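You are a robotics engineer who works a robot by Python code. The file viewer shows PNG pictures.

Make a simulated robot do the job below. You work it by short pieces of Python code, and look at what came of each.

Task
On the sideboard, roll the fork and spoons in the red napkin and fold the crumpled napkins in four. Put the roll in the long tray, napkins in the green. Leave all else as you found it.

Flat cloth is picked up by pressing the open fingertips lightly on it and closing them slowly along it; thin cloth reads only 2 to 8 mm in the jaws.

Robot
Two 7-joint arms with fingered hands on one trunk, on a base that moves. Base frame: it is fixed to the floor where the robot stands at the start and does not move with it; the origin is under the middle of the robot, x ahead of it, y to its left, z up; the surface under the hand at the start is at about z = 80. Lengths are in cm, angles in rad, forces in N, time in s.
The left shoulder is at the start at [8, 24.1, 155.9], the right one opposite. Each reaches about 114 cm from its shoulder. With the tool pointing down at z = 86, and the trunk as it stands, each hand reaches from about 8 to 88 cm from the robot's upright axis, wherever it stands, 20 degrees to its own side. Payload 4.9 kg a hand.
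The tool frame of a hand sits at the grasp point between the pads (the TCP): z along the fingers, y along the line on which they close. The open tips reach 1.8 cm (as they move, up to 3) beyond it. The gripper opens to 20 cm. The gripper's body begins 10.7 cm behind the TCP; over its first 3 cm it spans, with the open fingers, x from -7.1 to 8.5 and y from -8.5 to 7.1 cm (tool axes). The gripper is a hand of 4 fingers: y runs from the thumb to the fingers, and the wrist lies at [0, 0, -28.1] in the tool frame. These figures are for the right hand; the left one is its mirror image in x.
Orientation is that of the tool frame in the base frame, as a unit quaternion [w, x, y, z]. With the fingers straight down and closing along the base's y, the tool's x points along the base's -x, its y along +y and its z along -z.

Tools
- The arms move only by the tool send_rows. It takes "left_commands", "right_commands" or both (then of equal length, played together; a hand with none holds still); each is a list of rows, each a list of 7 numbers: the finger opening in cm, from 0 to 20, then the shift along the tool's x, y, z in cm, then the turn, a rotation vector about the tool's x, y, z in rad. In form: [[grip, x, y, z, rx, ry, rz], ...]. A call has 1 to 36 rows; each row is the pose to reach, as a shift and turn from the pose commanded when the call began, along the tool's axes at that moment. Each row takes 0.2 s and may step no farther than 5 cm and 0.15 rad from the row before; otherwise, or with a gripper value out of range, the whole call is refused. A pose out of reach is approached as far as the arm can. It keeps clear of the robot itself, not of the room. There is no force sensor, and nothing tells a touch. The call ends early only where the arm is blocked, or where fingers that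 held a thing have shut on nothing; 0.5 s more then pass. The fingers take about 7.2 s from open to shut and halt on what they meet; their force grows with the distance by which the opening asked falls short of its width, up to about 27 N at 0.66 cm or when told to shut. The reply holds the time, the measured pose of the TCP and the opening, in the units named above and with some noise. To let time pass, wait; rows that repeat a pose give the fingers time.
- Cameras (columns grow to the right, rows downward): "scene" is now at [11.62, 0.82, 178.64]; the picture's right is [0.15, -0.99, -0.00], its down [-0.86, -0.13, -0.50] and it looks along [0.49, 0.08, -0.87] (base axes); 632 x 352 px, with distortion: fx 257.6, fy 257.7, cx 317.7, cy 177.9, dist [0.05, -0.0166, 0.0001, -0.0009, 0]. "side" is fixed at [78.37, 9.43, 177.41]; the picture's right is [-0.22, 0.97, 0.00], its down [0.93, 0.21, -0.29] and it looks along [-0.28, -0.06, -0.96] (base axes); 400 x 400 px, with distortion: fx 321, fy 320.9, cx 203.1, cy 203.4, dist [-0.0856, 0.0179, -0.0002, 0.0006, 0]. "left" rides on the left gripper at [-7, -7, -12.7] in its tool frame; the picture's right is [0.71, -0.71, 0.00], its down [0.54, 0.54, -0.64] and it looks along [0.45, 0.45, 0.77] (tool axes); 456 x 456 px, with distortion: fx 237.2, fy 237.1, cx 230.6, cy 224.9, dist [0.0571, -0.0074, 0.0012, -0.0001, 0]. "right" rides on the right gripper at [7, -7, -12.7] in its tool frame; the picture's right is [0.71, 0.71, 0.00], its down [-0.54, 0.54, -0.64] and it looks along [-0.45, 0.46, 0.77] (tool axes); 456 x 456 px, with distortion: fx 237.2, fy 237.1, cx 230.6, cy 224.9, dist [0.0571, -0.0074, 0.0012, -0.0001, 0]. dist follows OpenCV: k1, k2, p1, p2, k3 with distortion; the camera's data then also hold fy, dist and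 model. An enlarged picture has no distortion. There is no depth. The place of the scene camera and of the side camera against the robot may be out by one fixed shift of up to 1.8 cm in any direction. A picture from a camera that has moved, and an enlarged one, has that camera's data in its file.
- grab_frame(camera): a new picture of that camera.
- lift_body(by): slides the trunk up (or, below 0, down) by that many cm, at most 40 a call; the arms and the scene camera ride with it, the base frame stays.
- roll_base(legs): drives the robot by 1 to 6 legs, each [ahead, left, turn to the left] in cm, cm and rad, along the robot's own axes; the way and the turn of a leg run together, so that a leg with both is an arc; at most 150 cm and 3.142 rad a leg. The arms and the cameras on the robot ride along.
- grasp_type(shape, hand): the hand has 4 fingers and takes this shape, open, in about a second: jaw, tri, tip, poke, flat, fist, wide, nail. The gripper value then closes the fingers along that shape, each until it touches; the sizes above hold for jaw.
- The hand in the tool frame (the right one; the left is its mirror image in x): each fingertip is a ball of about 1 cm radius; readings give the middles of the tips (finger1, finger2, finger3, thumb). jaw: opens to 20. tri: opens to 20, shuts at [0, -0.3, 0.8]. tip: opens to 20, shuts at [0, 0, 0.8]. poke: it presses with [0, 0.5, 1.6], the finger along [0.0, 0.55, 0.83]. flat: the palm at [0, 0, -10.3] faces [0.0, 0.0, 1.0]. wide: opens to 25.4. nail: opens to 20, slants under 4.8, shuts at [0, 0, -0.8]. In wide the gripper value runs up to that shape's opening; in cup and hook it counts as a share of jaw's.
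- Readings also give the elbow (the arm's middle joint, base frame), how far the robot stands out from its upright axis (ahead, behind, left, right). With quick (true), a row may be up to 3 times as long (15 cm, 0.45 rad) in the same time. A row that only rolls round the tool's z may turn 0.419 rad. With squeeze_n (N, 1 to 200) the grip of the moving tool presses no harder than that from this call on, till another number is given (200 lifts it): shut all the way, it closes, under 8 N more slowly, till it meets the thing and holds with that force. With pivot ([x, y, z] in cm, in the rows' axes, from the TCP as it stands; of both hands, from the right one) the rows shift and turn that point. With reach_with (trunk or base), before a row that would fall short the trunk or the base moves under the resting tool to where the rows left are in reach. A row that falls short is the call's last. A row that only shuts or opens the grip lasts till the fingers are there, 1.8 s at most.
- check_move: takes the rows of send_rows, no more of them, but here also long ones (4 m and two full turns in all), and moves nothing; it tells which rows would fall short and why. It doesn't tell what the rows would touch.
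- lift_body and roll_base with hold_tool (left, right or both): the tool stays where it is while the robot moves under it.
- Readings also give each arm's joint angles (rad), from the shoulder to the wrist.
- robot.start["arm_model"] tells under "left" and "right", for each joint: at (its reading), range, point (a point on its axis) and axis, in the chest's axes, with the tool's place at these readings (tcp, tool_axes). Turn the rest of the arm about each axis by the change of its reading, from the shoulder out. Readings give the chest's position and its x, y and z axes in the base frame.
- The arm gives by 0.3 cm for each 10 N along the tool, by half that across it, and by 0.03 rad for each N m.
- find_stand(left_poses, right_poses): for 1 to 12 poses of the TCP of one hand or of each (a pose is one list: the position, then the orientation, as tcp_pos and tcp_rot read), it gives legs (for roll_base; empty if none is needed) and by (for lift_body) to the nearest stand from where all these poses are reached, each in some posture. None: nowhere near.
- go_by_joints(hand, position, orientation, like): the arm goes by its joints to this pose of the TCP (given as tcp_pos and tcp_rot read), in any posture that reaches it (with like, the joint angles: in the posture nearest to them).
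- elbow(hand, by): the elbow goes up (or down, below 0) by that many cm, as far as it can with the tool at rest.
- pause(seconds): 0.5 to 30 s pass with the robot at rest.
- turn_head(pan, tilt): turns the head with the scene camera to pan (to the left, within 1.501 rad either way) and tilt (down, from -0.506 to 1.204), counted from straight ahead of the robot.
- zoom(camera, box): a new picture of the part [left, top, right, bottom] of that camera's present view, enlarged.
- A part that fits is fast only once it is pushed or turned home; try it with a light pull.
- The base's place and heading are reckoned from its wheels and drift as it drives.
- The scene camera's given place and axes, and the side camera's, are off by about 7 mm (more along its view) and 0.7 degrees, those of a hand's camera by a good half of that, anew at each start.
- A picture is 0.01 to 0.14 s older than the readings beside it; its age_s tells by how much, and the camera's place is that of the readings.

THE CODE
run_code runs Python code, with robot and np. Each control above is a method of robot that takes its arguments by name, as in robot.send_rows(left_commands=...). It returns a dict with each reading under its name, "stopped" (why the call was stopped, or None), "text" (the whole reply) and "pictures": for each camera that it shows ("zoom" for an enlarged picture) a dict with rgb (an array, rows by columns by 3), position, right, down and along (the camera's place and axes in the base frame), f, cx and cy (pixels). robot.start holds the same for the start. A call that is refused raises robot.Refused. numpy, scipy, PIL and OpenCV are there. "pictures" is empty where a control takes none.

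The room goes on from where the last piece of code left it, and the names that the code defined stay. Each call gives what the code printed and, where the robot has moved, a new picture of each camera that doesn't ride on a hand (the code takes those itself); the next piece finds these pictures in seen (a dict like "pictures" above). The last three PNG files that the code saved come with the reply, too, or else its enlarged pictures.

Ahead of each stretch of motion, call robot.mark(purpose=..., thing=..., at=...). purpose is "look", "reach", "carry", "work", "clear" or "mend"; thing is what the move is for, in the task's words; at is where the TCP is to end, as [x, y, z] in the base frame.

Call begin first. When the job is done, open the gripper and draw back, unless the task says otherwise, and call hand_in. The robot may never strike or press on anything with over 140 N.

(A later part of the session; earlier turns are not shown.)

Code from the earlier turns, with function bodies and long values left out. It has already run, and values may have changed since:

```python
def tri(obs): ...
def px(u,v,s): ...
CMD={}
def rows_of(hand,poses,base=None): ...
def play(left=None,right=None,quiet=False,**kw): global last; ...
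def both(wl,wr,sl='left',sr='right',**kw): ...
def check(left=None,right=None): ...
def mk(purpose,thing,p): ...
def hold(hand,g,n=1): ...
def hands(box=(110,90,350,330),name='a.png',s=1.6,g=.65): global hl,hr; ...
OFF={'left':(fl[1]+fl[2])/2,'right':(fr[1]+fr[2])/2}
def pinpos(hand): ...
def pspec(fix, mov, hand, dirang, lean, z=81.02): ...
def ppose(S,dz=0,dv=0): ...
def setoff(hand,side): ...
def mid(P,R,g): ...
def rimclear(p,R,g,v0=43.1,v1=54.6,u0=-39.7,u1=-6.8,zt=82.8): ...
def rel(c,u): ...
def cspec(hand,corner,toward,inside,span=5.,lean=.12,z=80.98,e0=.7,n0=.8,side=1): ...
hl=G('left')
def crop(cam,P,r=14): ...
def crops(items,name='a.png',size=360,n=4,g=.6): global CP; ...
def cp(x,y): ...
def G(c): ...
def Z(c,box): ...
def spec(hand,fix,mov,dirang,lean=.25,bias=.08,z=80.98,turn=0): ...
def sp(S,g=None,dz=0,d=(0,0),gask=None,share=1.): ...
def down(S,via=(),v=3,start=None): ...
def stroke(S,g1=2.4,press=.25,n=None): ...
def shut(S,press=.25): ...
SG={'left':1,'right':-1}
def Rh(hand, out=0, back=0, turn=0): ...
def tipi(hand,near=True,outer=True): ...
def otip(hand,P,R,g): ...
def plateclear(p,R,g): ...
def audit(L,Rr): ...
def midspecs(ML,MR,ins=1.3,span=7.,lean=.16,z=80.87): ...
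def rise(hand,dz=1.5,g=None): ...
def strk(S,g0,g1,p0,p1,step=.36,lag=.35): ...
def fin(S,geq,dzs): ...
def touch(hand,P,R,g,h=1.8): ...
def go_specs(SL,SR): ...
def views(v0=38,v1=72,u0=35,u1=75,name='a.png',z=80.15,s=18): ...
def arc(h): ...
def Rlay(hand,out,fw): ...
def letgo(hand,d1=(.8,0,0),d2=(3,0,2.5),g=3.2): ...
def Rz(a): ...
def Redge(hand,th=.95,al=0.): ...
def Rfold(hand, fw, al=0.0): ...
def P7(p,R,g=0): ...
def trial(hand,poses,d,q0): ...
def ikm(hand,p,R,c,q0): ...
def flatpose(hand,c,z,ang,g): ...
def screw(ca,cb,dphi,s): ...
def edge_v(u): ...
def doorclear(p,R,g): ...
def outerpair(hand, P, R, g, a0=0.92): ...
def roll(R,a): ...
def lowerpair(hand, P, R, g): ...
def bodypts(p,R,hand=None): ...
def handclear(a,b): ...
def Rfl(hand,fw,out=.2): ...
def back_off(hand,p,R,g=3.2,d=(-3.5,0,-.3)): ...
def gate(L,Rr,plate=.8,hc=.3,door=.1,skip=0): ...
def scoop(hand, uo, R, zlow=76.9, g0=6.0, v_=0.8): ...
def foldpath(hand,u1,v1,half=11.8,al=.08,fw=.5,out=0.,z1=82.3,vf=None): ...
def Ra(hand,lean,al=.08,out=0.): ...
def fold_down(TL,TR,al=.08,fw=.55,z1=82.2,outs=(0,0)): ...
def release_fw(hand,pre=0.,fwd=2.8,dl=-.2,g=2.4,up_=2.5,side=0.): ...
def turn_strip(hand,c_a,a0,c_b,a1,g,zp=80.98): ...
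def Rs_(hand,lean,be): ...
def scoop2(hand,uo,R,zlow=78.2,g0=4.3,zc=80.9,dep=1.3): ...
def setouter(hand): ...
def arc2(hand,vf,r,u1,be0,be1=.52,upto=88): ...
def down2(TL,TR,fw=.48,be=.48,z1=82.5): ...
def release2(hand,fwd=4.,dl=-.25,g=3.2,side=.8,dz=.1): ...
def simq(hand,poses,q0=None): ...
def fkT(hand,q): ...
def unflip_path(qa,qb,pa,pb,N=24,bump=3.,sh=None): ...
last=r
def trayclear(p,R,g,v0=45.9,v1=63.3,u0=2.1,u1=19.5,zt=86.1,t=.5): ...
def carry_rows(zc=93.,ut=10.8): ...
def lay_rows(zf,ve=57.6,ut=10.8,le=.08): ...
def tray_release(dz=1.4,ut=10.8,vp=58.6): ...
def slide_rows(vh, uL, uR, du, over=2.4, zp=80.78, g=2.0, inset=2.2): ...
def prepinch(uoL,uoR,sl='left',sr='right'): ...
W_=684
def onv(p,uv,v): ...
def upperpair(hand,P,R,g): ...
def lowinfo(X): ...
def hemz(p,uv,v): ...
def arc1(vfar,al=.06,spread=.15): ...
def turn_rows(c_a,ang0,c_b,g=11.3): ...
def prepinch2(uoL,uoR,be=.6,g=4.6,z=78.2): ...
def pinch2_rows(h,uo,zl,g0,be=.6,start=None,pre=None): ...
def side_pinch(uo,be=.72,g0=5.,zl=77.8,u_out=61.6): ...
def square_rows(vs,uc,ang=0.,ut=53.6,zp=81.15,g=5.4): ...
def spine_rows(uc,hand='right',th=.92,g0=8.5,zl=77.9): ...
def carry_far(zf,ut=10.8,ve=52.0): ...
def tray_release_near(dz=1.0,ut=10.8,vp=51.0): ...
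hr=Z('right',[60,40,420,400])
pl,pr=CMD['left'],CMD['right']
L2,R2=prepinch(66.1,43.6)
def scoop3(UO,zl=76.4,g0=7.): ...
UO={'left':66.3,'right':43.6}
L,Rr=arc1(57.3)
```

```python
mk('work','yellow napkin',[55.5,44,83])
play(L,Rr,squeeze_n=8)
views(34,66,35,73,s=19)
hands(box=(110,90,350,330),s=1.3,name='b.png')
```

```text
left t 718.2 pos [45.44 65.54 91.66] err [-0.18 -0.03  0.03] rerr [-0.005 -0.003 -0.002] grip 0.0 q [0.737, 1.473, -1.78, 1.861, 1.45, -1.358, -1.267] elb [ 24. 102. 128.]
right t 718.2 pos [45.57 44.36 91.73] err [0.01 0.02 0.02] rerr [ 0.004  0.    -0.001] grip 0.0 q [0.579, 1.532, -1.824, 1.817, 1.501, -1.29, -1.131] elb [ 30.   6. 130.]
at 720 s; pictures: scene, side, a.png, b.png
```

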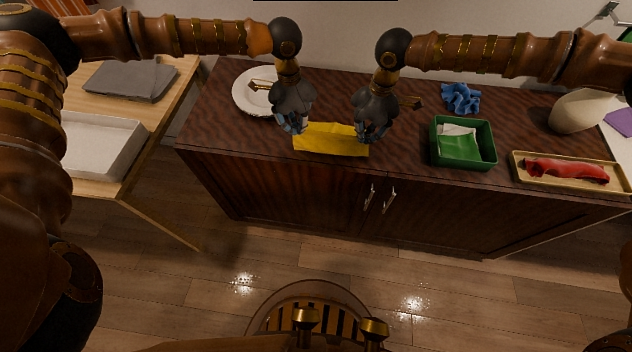

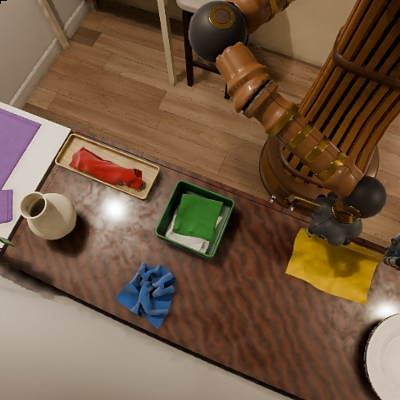

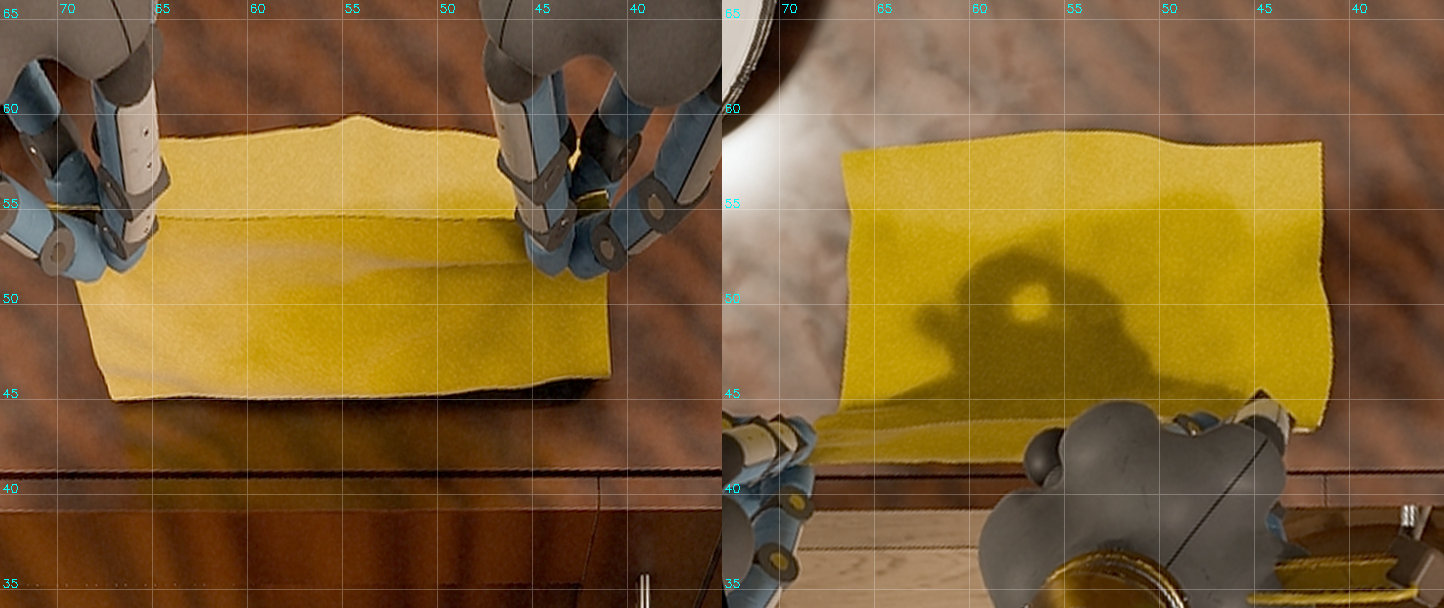

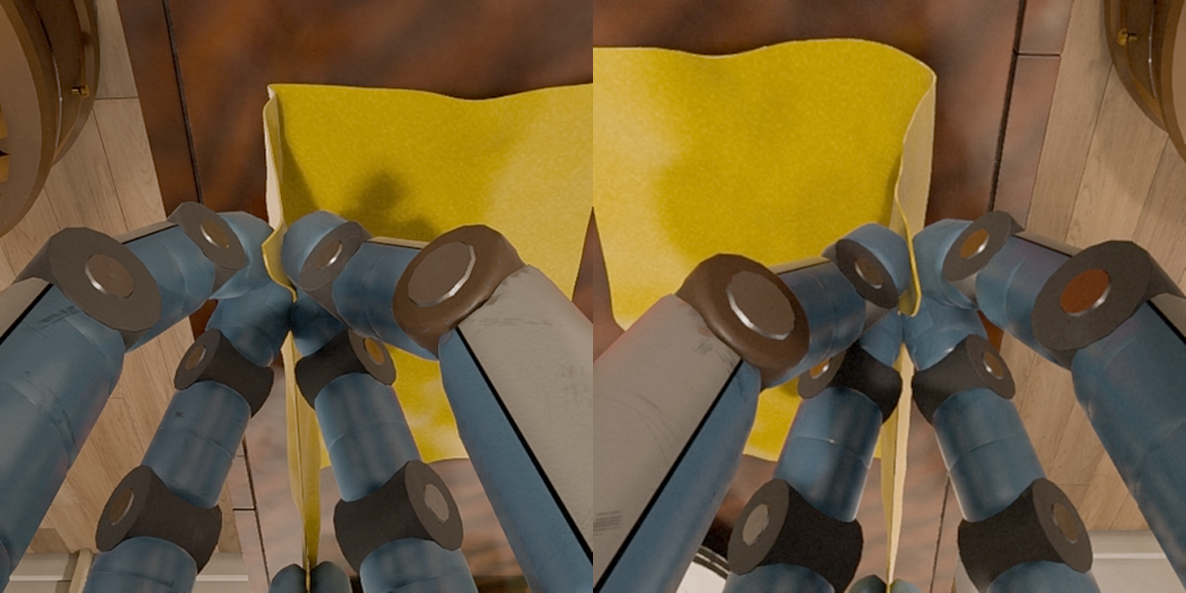

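```python
L,Rr=fold_down((56.1,64.5),(56.2,43.45),al=.06,fw=.43)
gate(L,Rr)
a={'left_commands':rows_of('left',L),'right_commands':rows_of('right',Rr)};txt=robot.check_move(**a)['text'];print(txt)
assert txt.startswith('every row')
play(L,Rr,squeeze_n=8)
L,Rr=release_fw('left'),release_fw('right')
gate(L,Rr)
txt=robot.check_move(left_commands=rows_of('left',L),right_commands=rows_of('right',Rr))['text'];print(txt)
assert txt.startswith('every row')
mk('clear','yellow napkin',Rr[-1][0])
play(L,Rr)
views(38,66,35,73,s=19)
```

```text
n 12 plate 2.96 hands 8.36 tray 17.43 door 9
every row is in reach
left fingertips at the last pose, as now bent (base frame): [[65.3, 55.0, 82.6], [65.5, 53.6, 82.5], [66.8, 53.3, 81.7], [67.1, 54.7, 81.9]]
right fingertips at the last pose, as now bent (base frame): [[61.8, 32.7, 82.6], [62.1, 34.1, 82.5], [63.6, 34.0, 81.8], [63.4, 32.6, 81.9]]
left t 723.4 pos [56.69 64.5  83.16] err [ 0.02 -0.01 -0.02] rerr [-0.003 -0.003 -0.002] grip 0.0 q [0.274, 1.314, -1.717, 0.801, 1.744, -1.627, -1.866] elb [ 32.  83. 121.]
right t 723.4 pos [56.75 43.43 83.3 ] err [ 0.01 -0.    0.02] rerr [-0.001 -0.001  0.001] grip 0.0 q [0.192, 1.333, -1.761, 0.764, 1.817, -1.593, -1.812] elb [ 33.  23. 122.]
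n 12 plate 1.73 hands 8.36 tray 16.98 door 9
Traceback (most recent call last):
  File "code300", line 9, in <module>
    txt=robot.check_move(left_commands=rows_of('left',L),right_commands=rows_of('right',Rr))['text'];print(txt)
        ~~~~~~~~~~~~~~~~^^^^^^^^^^^^^^^^^^^^^^^^^^^^^^^^^^^^^^^^^^^^^^^^^^^^^^^^^^^^^^^^^^^^
Refused: give rows for one hand, or as many for the one as for the other
at 723 s; pictures: scene, side
```

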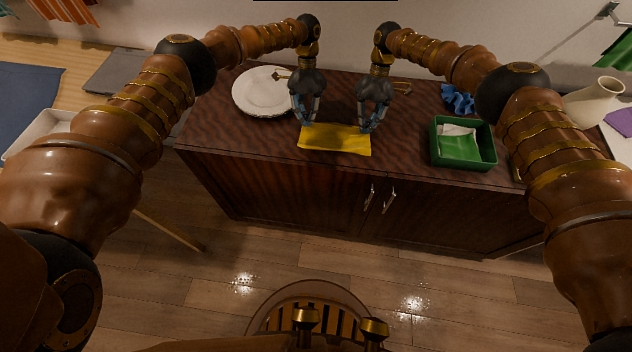

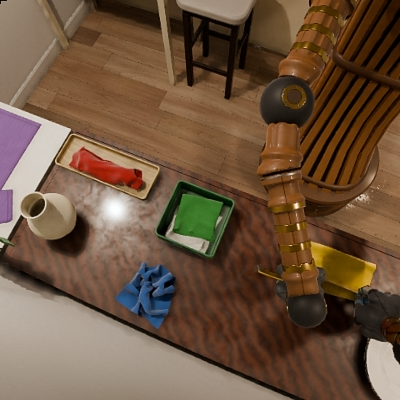

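```python
def ok(L,Rr):
    n=max(len(L),len(Rr));a={}
    for k,v in(('left',L),('right',Rr)):
        if v:
            v=list(v)+[v[-1]]*(n-len(v));idx=np.unique(np.linspace(0,n-1,min(n,32)).round().astype(int));a[k+'_commands']=rows_of(k,[v[i] for i in idx])
    txt=robot.check_move(**a)['text'];print(txt.split('\n')[0]);assert txt.startswith('every row')
ok(L,Rr)
mk('clear','yellow napkin',Rr[-1][0])
play(L,Rr)
views(38,66,35,73,s=19)
```

```text
every row is in reach
left t 727.1 pos [59.9  64.48 85.73] err [-0.06 -0.03 -0.04] rerr [-0.001 -0.002 -0.003] grip 2.42 q [0.367, 1.381, -1.742, 1.012, 1.672, -1.475, -1.759] elb [ 31.  87. 124.]
right t 727.1 pos [60.01 43.33 85.85] err [-0.01 -0.11 -0.02] rerr [-0.003  0.005 -0.003] grip 2.42 q [0.279, 1.41, -1.794, 0.974, 1.747, -1.442, -1.696] elb [ 33.  19. 125.]
at 727 s; pictures: scene, side, a.png
```

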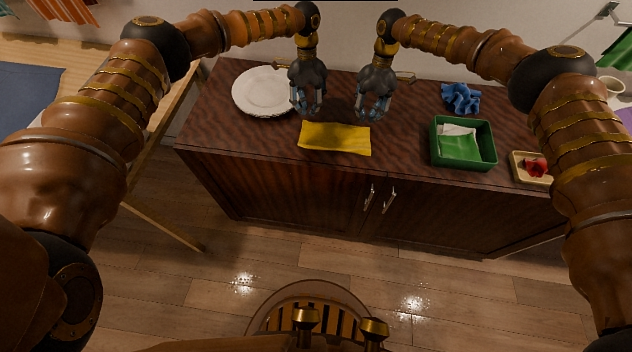

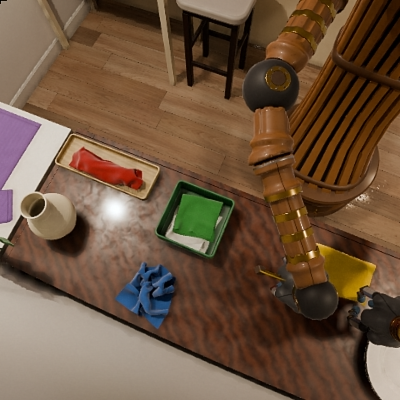

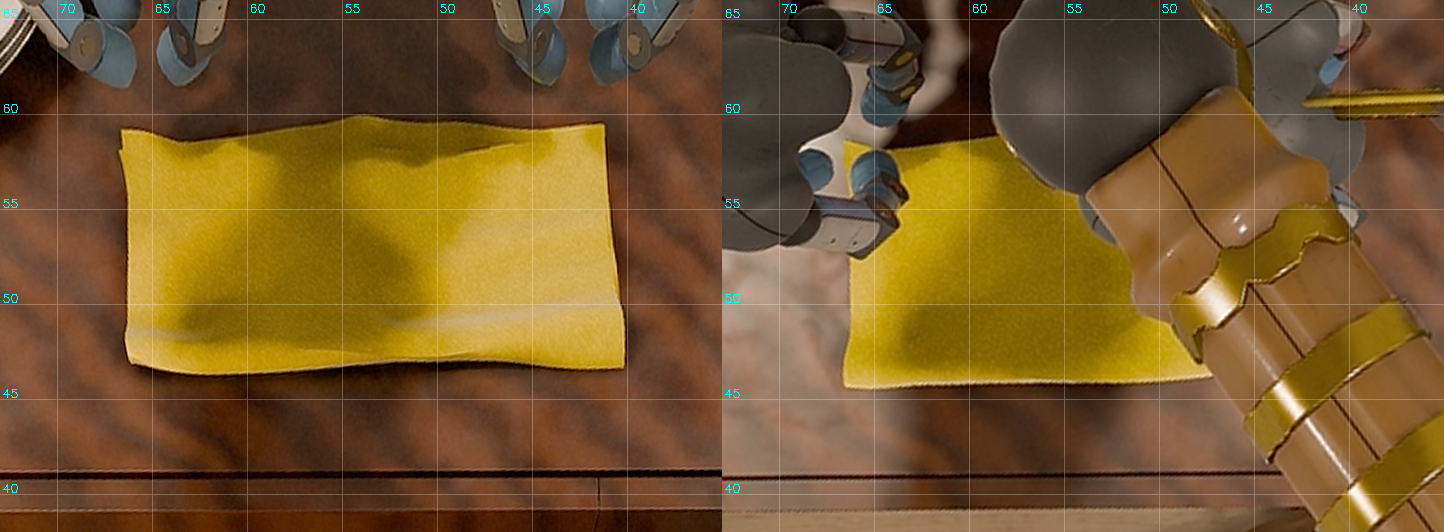

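```python
L,d_,t_=turn_rows((52.45,53.6),0.015,(49.9,53.6))
gate(L,d_+t_);ok(L,d_+t_)
mk('reach','yellow napkin',d_[-1][0])
play(L,d_,quiet=True)
mk('work','yellow napkin',t_[-1][0])
play(None,t_)
views(32,68,38,70,s=20)
L,Rr=prepinch2(62.0,49.9)
print(simq('right',Rr)[::3])
```

```text
n 39 plate 3.52 hands 8.31 tray 17.53 door 9
every row is in reach
right t 735.6 pos [49.87 53.68 82.04] err [-0.03  0.08  0.26] rerr [ 0.002  0.005 -0.005] grip 11.31 q [0.276, 1.459, -1.957, 1.473, 1.492, -1.175, -1.101] elb [ 34.  19. 126.]
[[ 0.28  1.46 -1.96  1.46  1.49 -1.17 -1.12  0.  ]
 [ 0.38  1.5  -1.96  1.68  1.36 -1.09 -0.99  0.  ]
 [ 0.55  1.48 -1.98  1.97  1.   -1.   -0.77  0.  ]
 [ 0.72  1.39 -2.03  2.19  0.61 -0.99 -0.64  0.  ]
 [ 0.89  1.21 -2.2   2.28  0.1  -0.94 -0.62  0.  ]
 [ 1.05  1.06 -2.38  2.23 -0.33 -0.8  -0.62  0.  ]]
at 736 s; pictures: scene, side, a.png
```

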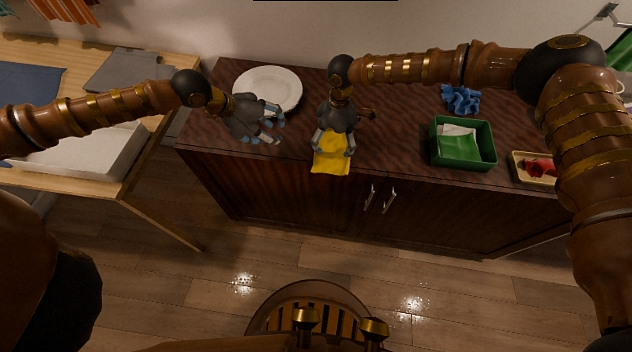

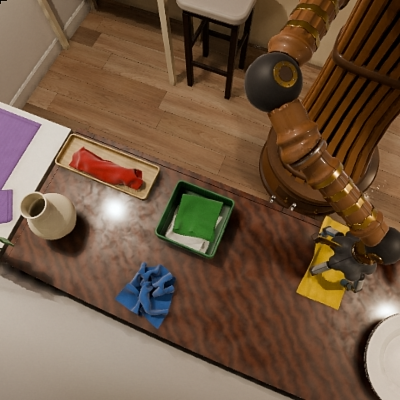

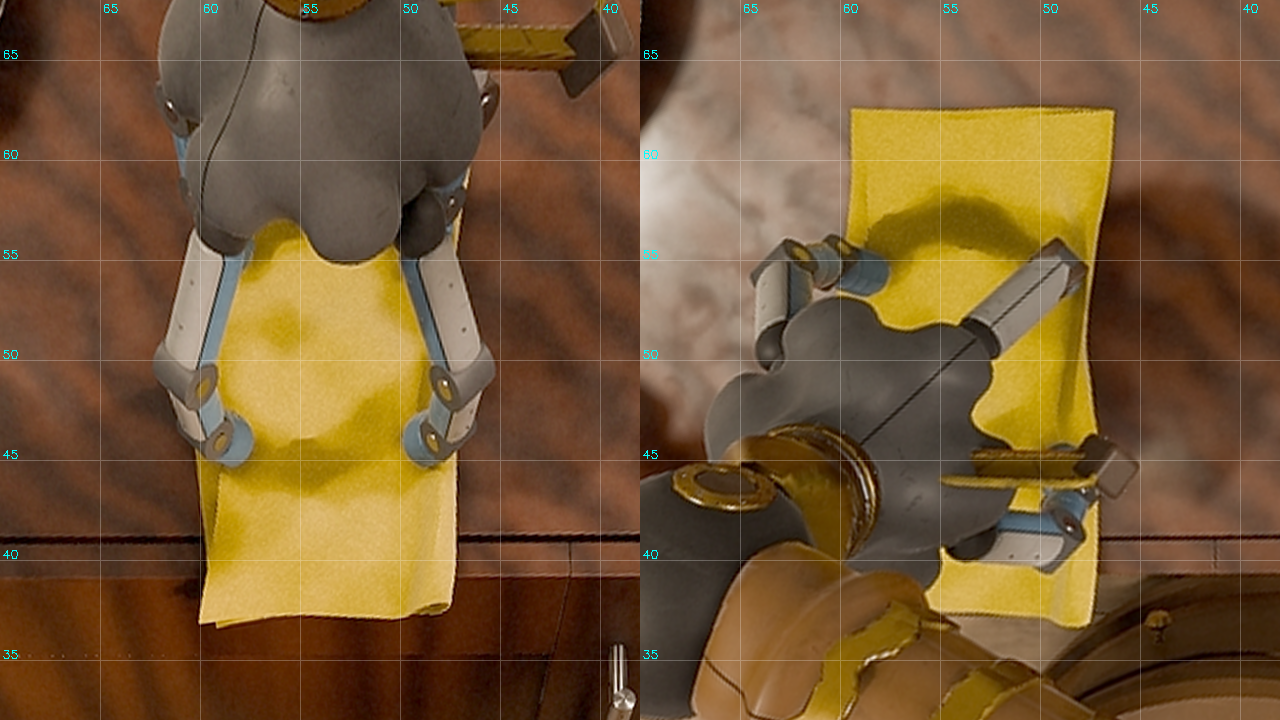

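```python
L,Rr=prepinch2(61.6,49.3,z=78.0,g=5.)
gate(L,Rr,door=-1);gate(L[4:],Rr[4:]);ok(L,Rr)
mk('reach','yellow napkin',[37.4,49.7,81.2])
play(L,Rr)
hands(box=(110,90,350,330),s=1.5)
crops([('scene',[37.5,60,79.5],9),('side',[37.5,60,79.5],15),('scene',[37.5,48,80],9),('side',[37.5,48,80],15)],name='b.png')
```

```text
n 17 plate 12.32 hands 1.63 tray 23.04 door 1.37
n 13 plate 15.89 hands 1.63 tray 23.04 door 1.37
every row is in reach
left t 740.0 pos [34.45 60.66 81.21] err [-0.08  0.05 -0.01] rerr [-0.002  0.    -0.002] grip 4.84 q [1.653, 0.88, -2.395, 2.213, 0.227, -0.494, -1.555] elb [-11. 107. 102.]
right t 740.0 pos [34.54 50.84 81.2 ] err [ 0.01 -0.05 -0.02] rerr [ 0.003  0.003 -0.001] grip 5.03 q [1.035, 1.066, -2.403, 2.201, -0.401, -0.796, -0.555] elb [ 12.  -4. 109.]
at 740 s; pictures: scene, side, a.png, b.png
```

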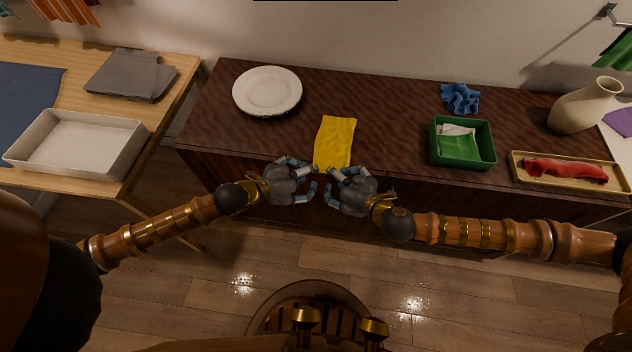

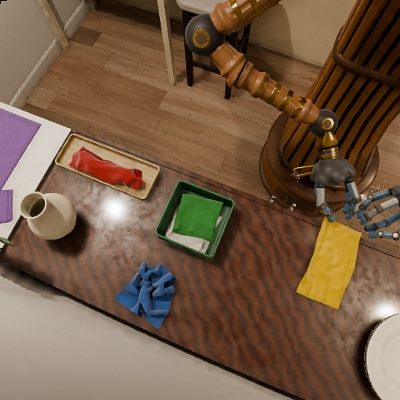

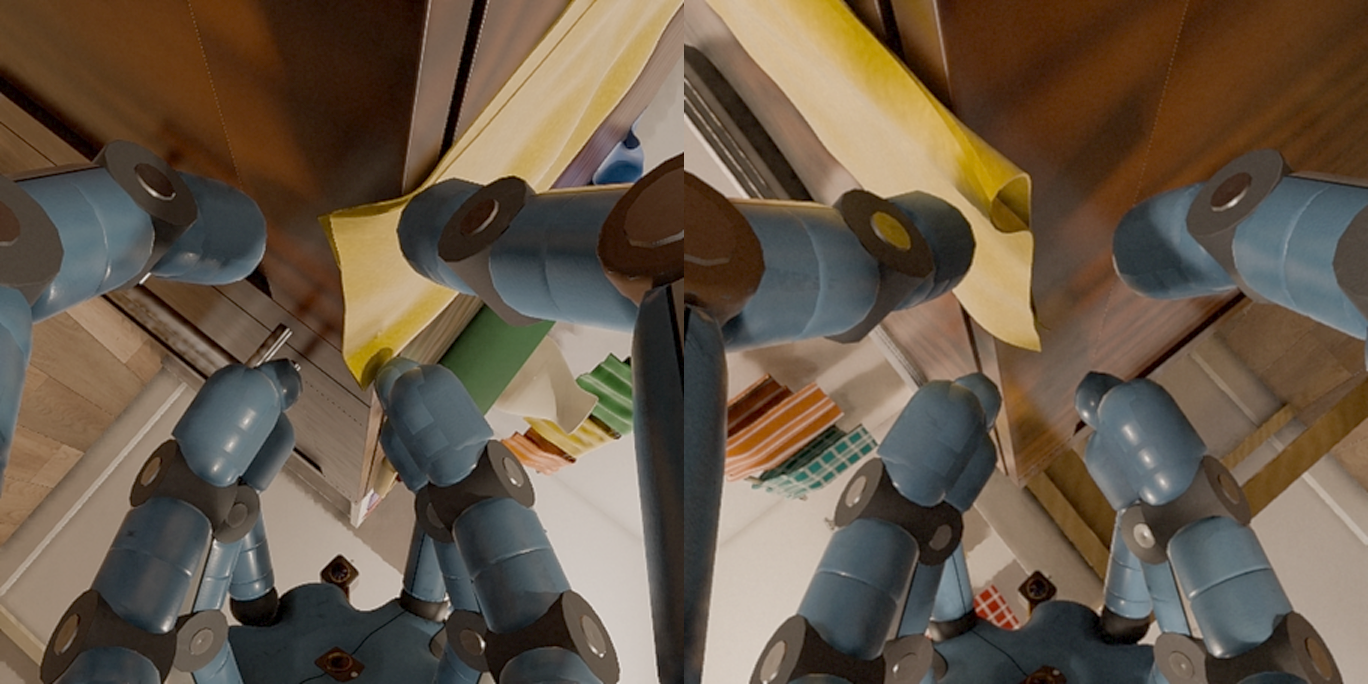

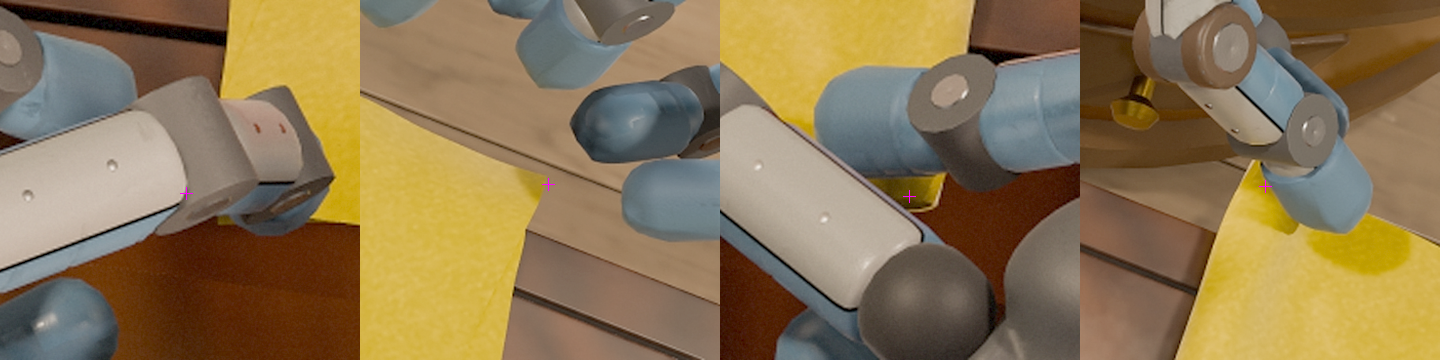

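```python
print('L top corner',tri([(hl,px(329,214,1.5)),(hr,px(1041-W_,351,1.5)),cp(548,178)]))
print('L bottom corner',tri([(hl,px(319,218,1.5)),(hr,px(1042-W_,326,1.5))]))
print('R fold lower',tri([(hr,px(1029-W_,178,1.5)),cp(934,207)]))
for v in (36.5,37,37.5): print(v,onv(hr,px(1029-W_,178,1.5),v),onv(hr,px(1031-W_,232,1.5),v),onv(hr,px(992-W_,218,1.5),v),onv(hl,px(345,350,1.5),v),onv(hl,px(342,280,1.5),v))
```

```text
L top corner (array([37.11, 60.29, 78.82]), [0.15, 0.16, 0.08])
L bottom corner (array([37.44, 59.32, 78.37]), [0.26, 0.26])
R fold lower (array([37.1 , 47.54, 79.87]), [0.26, 0.26])
36.5 [36.5  46.82 80.04] [36.5  48.9  79.99] [36.5  47.27 80.91] [36.5  52.55 79.69] [36.5  58.59 79.58]
37 [37.   47.84 79.64] [37.   50.11 79.59] [37.   48.33 80.6 ] [37.   50.55 79.29] [37.   57.11 79.17]
37.5 [37.5  48.85 79.24] [37.5  51.32 79.18] [37.5  49.39 80.28] [37.5  48.56 78.89] [37.5  55.63 78.76]
at 740 s; pictures: none, as the robot has not moved
```

```python
a_,b_=pinch2_rows('right',49.1,78.0,5.5)
gate([],a_+b_);ok([],a_+b_)
play(None,a_+b_,squeeze_n=8,quiet=True)
play(None,hold('right',0,2),squeeze_n=8)
print(last['right_fingertips'],setouter('right'))
hands(box=(110,90,350,330),s=1.5)
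crops([('scene',[37.5,58,79],11),('side',[37.5,58,79],18)],name='b.png',size=500,n=2)
```

```text
n 11 plate 23.26 hands 1.61 tray 22.03 door 0.35
every row is in reach
right t 743.9 pos [37.35 49.4  81.18] err [ 0.02 -0.01 -0.  ] rerr [ 0.003  0.003 -0.001] grip 2.11 q [1.033, 1.101, -2.367, 2.161, -0.37, -0.733, -0.539] elb [ 13.  -5. 110.]
[[1.27, 0.14, 0.37], [-0.15, 1.23, 0.44], [-1.04, -0.13, 0.26], [-0.09, -1.43, 0.45]] [38.01 48.92 80.7 ]
at 744 s; pictures: scene, side, a.png, b.png
```

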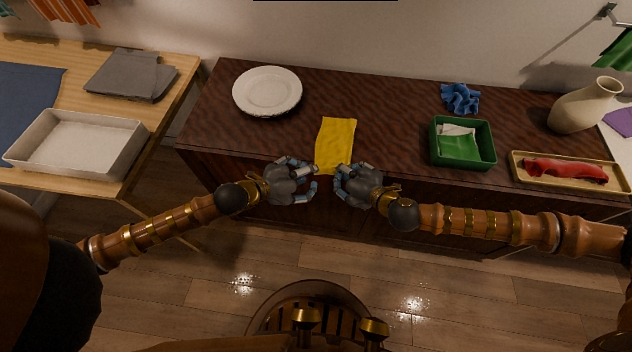

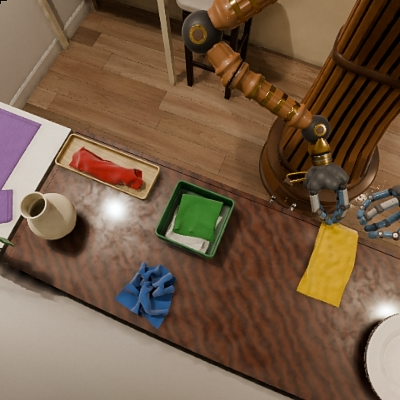

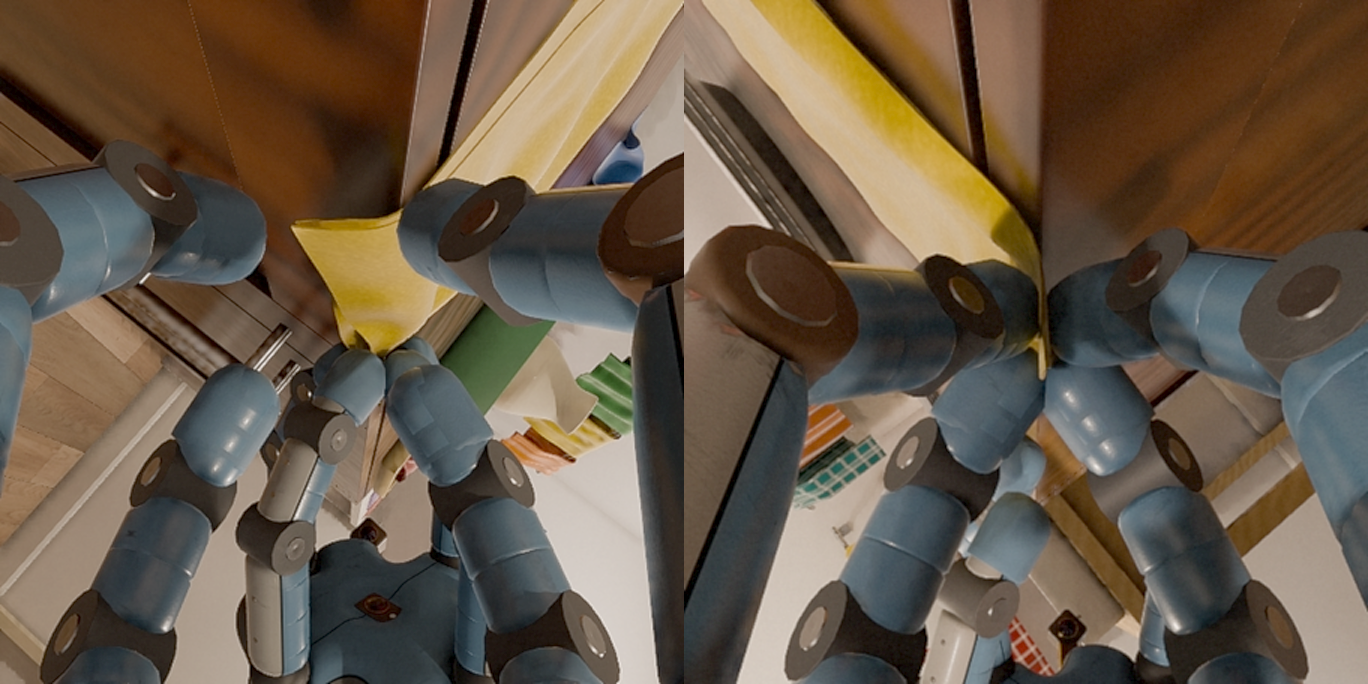

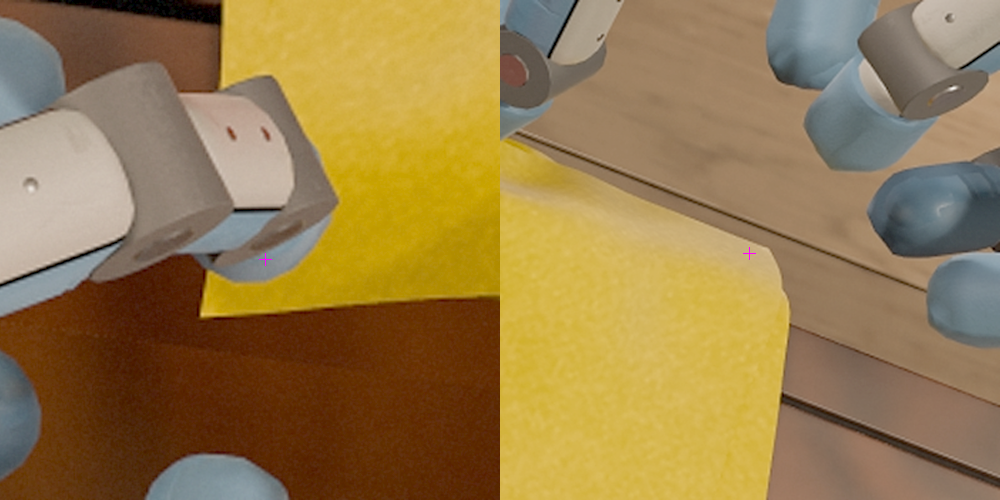

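```python
print(tri([(hl,px(292,227,1.5)),cp(201,317)]))
for v in (36.5,37,37.5): print(v,onv(hl,px(296,222,1.5),v),onv(hl,px(312,262,1.5),v),onv(hl,px(335,305,1.5),v))
Rc=(CMD['right'][0],CMD['right'][1],.8)
aL,bL=side_pinch(57.2,u_out=61.)
print([handclear(x,Rc) for x in aL+bL],min(doorclear(*x) for x in aL+bL));ok(aL+bL,[])
```

```text
(array([36.92, 58.88, 77.69]), [0.16, 0.16])
36.5 [36.5  60.11 78.08] [36.5 58.3 78.5] [36.5  56.29 79.29]
37 [37.   58.76 77.55] [37.   56.79 78.01] [37.   54.61 78.86]
37.5 [37.5  57.41 77.02] [37.5  55.29 77.51] [37.5  52.94 78.43]
[4.54, 4.47, 4.35, 3.49, 2.57, 1.72, 1.03, 0.57, 0.8, 1.03, 1.45, 1.96] 0.27
every row is in reach
at 744 s; pictures: scene, side
```

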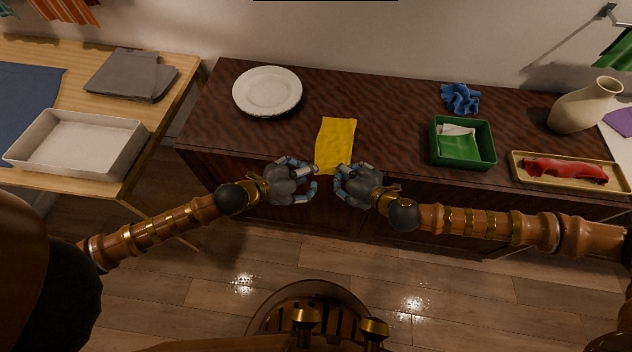

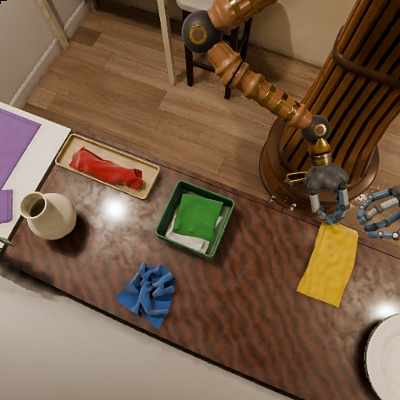

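```python
aL,bL=side_pinch(57.15,u_out=61.,zl=77.65,g0=5.25)
aL=[(p+[.07,0,0],R,g) for p,R,g in aL]
print(min(handclear(x,Rc) for x in aL+bL),min(doorclear(*x) for x in aL+bL))
mk('reach','yellow napkin',bL[-1][0])
play(aL+bL,None,squeeze_n=8,quiet=True)
play(hold('left',0,2),None,squeeze_n=8)
print(last['left_fingertips'],setouter('left'))
hands(box=(110,90,350,330),s=1.5)
views(32,68,38,70,s=18,name='b.png')
```

```text
0.4 0.2
left t 748.3 pos [37.16 56.96 81.2 ] err [-0.06 -0.02 -0.  ] rerr [-0.003 -0.006 -0.001] grip 1.99 q [1.466, 0.899, -2.307, 2.11, 0.314, -0.365, -1.531] elb [ -5. 107. 103.]
[[-1.21, 0.03, 0.5], [0.06, 1.26, 0.55], [0.96, -0.09, 0.29], [0.03, -1.57, 0.53]] [38.1  57.37 80.67]
at 748 s; pictures: scene, side, a.png, b.png
```

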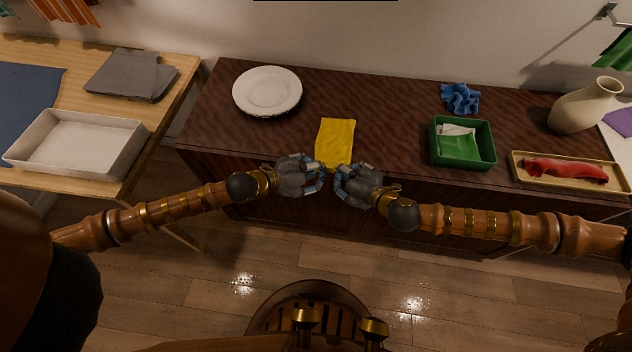

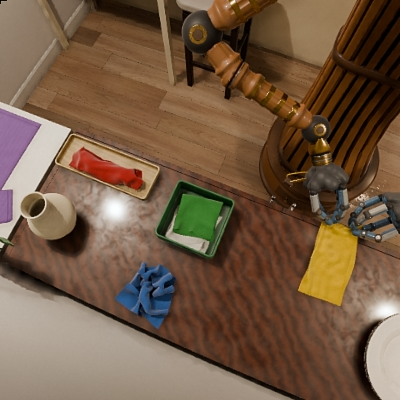

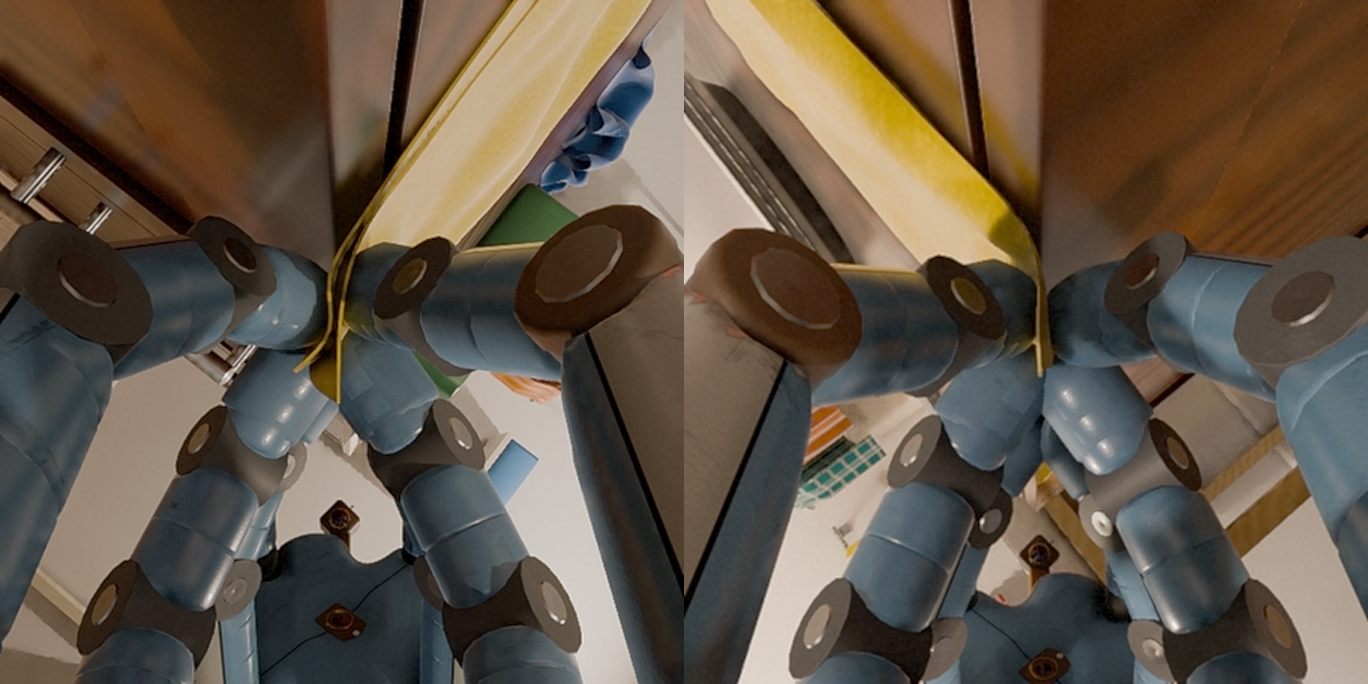

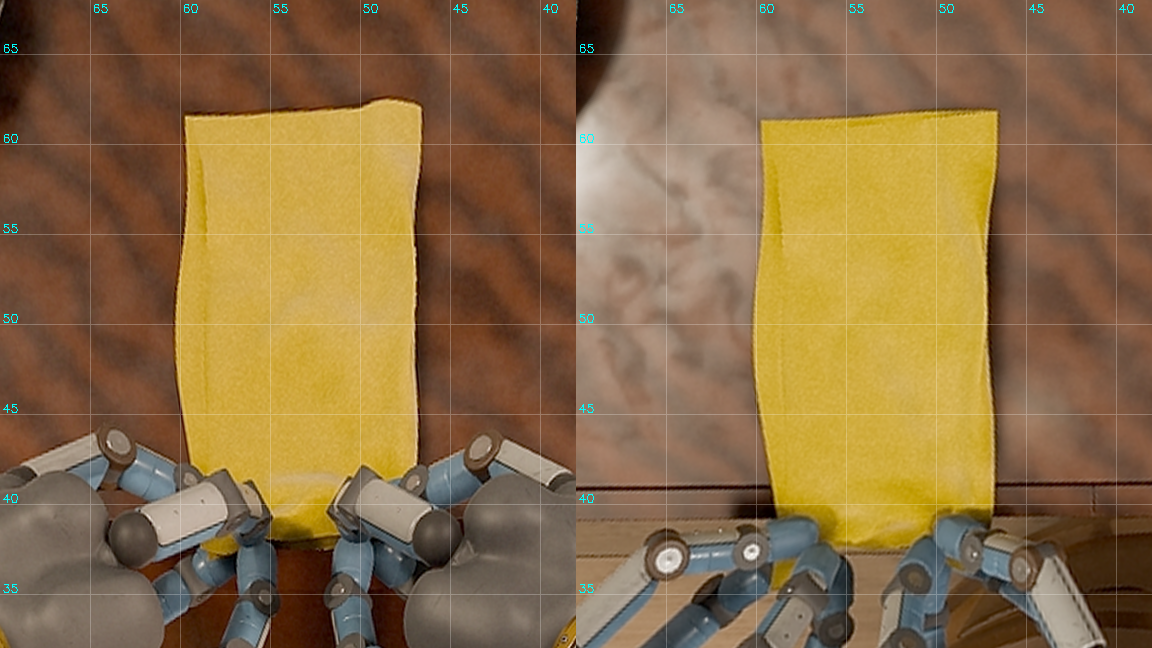

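```python
L,Rr=both(arc2('left',48.2,9,58.0,.72,.58),arc2('right',48.2,9,48.65,.54,.42),v=1.4,w=.11,blend=2,ease=(1,1))
gate([(p,R,.8) for p,R,g in L],[(p,R,.8) for p,R,g in Rr],door=-.1);ok(L,Rr);print(simq('left',L)[::3],simq('right',Rr)[::2])
```

```text
n 13 plate 14.35 hands 1.71 tray 21.86 door 0.3
every row is in reach
[[ 1.43  0.91 -2.28  2.11  0.35 -0.4  -1.51  0.  ]
 [ 1.24  1.04 -2.11  2.15  0.64 -0.58 -1.4   0.  ]
 [ 1.04  1.23 -1.95  2.07  1.09 -0.69 -1.37  0.  ]
 [ 0.89  1.3  -1.82  1.86  1.53 -0.87 -1.5   0.  ]
 [ 0.79  1.31 -1.75  1.68  1.73 -1.02 -1.57  0.  ]] [[ 1.01  1.12 -2.35  2.16 -0.32 -0.74 -0.54  0.  ]
 [ 0.9   1.25 -2.27  2.2  -0.04 -0.79 -0.52  0.  ]
 [ 0.79  1.42 -2.19  2.19  0.31 -0.75 -0.5   0.  ]
 [ 0.68  1.62 -2.17  2.11  0.71 -0.58 -0.53  0.  ]
 [ 0.55  1.79 -2.24  1.96  1.33 -0.39 -0.87  0.01]
 [ 0.58  1.68 -2.08  1.78  1.79 -0.65 -1.32  0.  ]
 [ 0.56  1.63 -2.03  1.68  1.91 -0.77 -1.43  0.  ]]
at 748 s; pictures: scene, side
```

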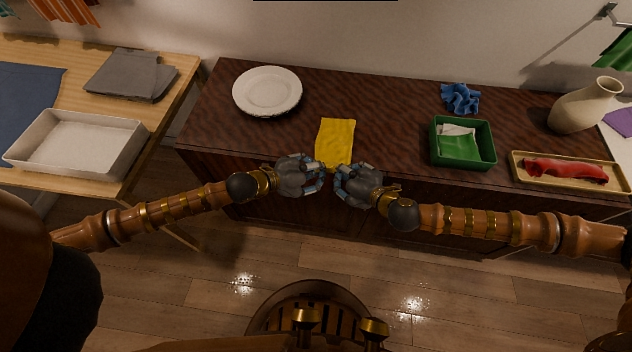

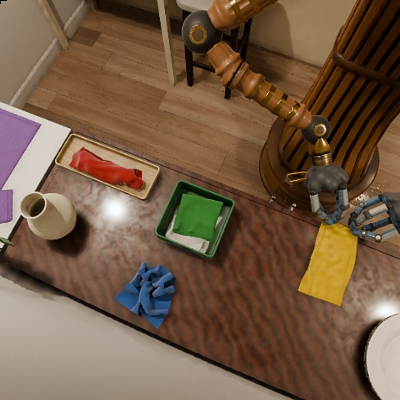

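```python
for (l0,l1,r0,r1) in[(.76,.7,.4,.28),(.8,.72,.33,.25)]:
    L,Rr=both(arc2('left',48.2,9,58.0,l0,l1),arc2('right',48.2,9,48.65,r0,r1),v=1.4,w=.11,blend=2,ease=(1,1))
    audit([(p,R,.8) for p,R,g in L],[(p,R,.8) for p,R,g in Rr]);print(simq('left',L)[:,[1,4,5]].T,simq('right',Rr)[:,[1,4,5]].T)
```

```text
n 13 plate 13.92 hands 1.52 green tray L/R 35.26 22.13 lowest 76.83 77.38
[[ 0.91  0.96  1.02  1.1   1.18  1.27  1.34  1.36  1.36  1.35  1.34  1.34
   1.34]
 [ 0.35  0.44  0.55  0.68  0.83  1.01  1.22  1.44  1.59  1.72  1.82  1.88
   1.91]
 [-0.39 -0.43 -0.46 -0.47 -0.48 -0.47 -0.48 -0.54 -0.63 -0.71 -0.81 -0.87
  -0.89]] [[ 1.12  1.17  1.23  1.29  1.35  1.42  1.48  1.53  1.54  1.54  1.52  1.51
   1.51]
 [-0.32 -0.18  0.01  0.2   0.4   0.6   0.81  1.03  1.23  1.4   1.54  1.63
   1.66]
 [-0.75 -0.83 -0.92 -0.99 -0.99 -0.94 -0.89 -0.86 -0.87 -0.91 -0.97 -1.03
  -1.05]]
n 13 plate 13.85 hands 1.45 green tray L/R 35.31 22.17 lowest 76.82 77.36
[[ 0.91  0.97  1.04  1.13  1.23  1.33  1.41  1.42  1.4   1.39  1.38  1.37
   1.37]
 [ 0.35  0.44  0.57  0.71  0.86  1.03  1.27  1.53  1.69  1.8   1.9   1.96
   1.98]
 [-0.39 -0.41 -0.41 -0.4  -0.39 -0.37 -0.36 -0.45 -0.55 -0.65 -0.75 -0.82
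  -0.84]] [[ 1.12  1.16  1.21  1.26  1.31  1.37  1.42  1.45  1.47  1.47  1.46  1.45
   1.45]
 [-0.32 -0.18  0.01  0.19  0.37  0.58  0.78  0.99  1.17  1.33  1.47  1.56
   1.59]
 [-0.76 -0.85 -0.96 -1.06 -1.1  -1.06 -1.02 -0.99 -1.   -1.03 -1.08 -1.13
  -1.15]]
at 748 s; pictures: none, as the robot has not moved
```

```python
L,Rr=both(arc2('left',48.2,9,57.9,.72,.63),arc2('right',48.2,9,48.6,.43,.34),v=1.4,w=.11,blend=2,ease=(1,1))
gate([(p,R,.8) for p,R,g in L],[(p,R,.8) for p,R,g in Rr],door=-.1);ok(L,Rr);print(simq('left',L)[:,5],simq('right',Rr)[:,5])
mk('work','yellow napkin',[58.6,49.4,83.3])
play(L,Rr,squeeze_n=8)
views(36,68,38,70,s=20)
hands(box=(110,90,350,330),s=1.3,name='b.png')
```

```text
n 13 plate 14.23 hands 1.45 tray 22.1 door 0.3
every row is in reach
[-0.4  -0.45 -0.51 -0.56 -0.59 -0.62 -0.64 -0.69 -0.75 -0.82 -0.9  -0.96
 -0.98] [-0.75 -0.81 -0.88 -0.94 -0.92 -0.86 -0.8  -0.74 -0.74 -0.79 -0.87 -0.93
 -0.95]
left t 751.3 pos [48.36 57.39 90.34] err [-0.08 -0.04  0.06] rerr [-0.006 -0.001 -0.004] grip 1.83 q [0.81, 1.36, -1.815, 1.702, 1.833, -0.916, -1.637] elb [ 22. 104. 123.]
right t 751.3 pos [48.5  49.45 90.06] err [-0.01  0.17  0.09] rerr [ 0.006 -0.     0.003] grip 1.79 q [0.546, 1.62, -1.986, 1.7, 1.798, -0.864, -1.318] elb [ 30.   7. 134.]
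at 751 s; pictures: scene, side, a.png, b.png
```

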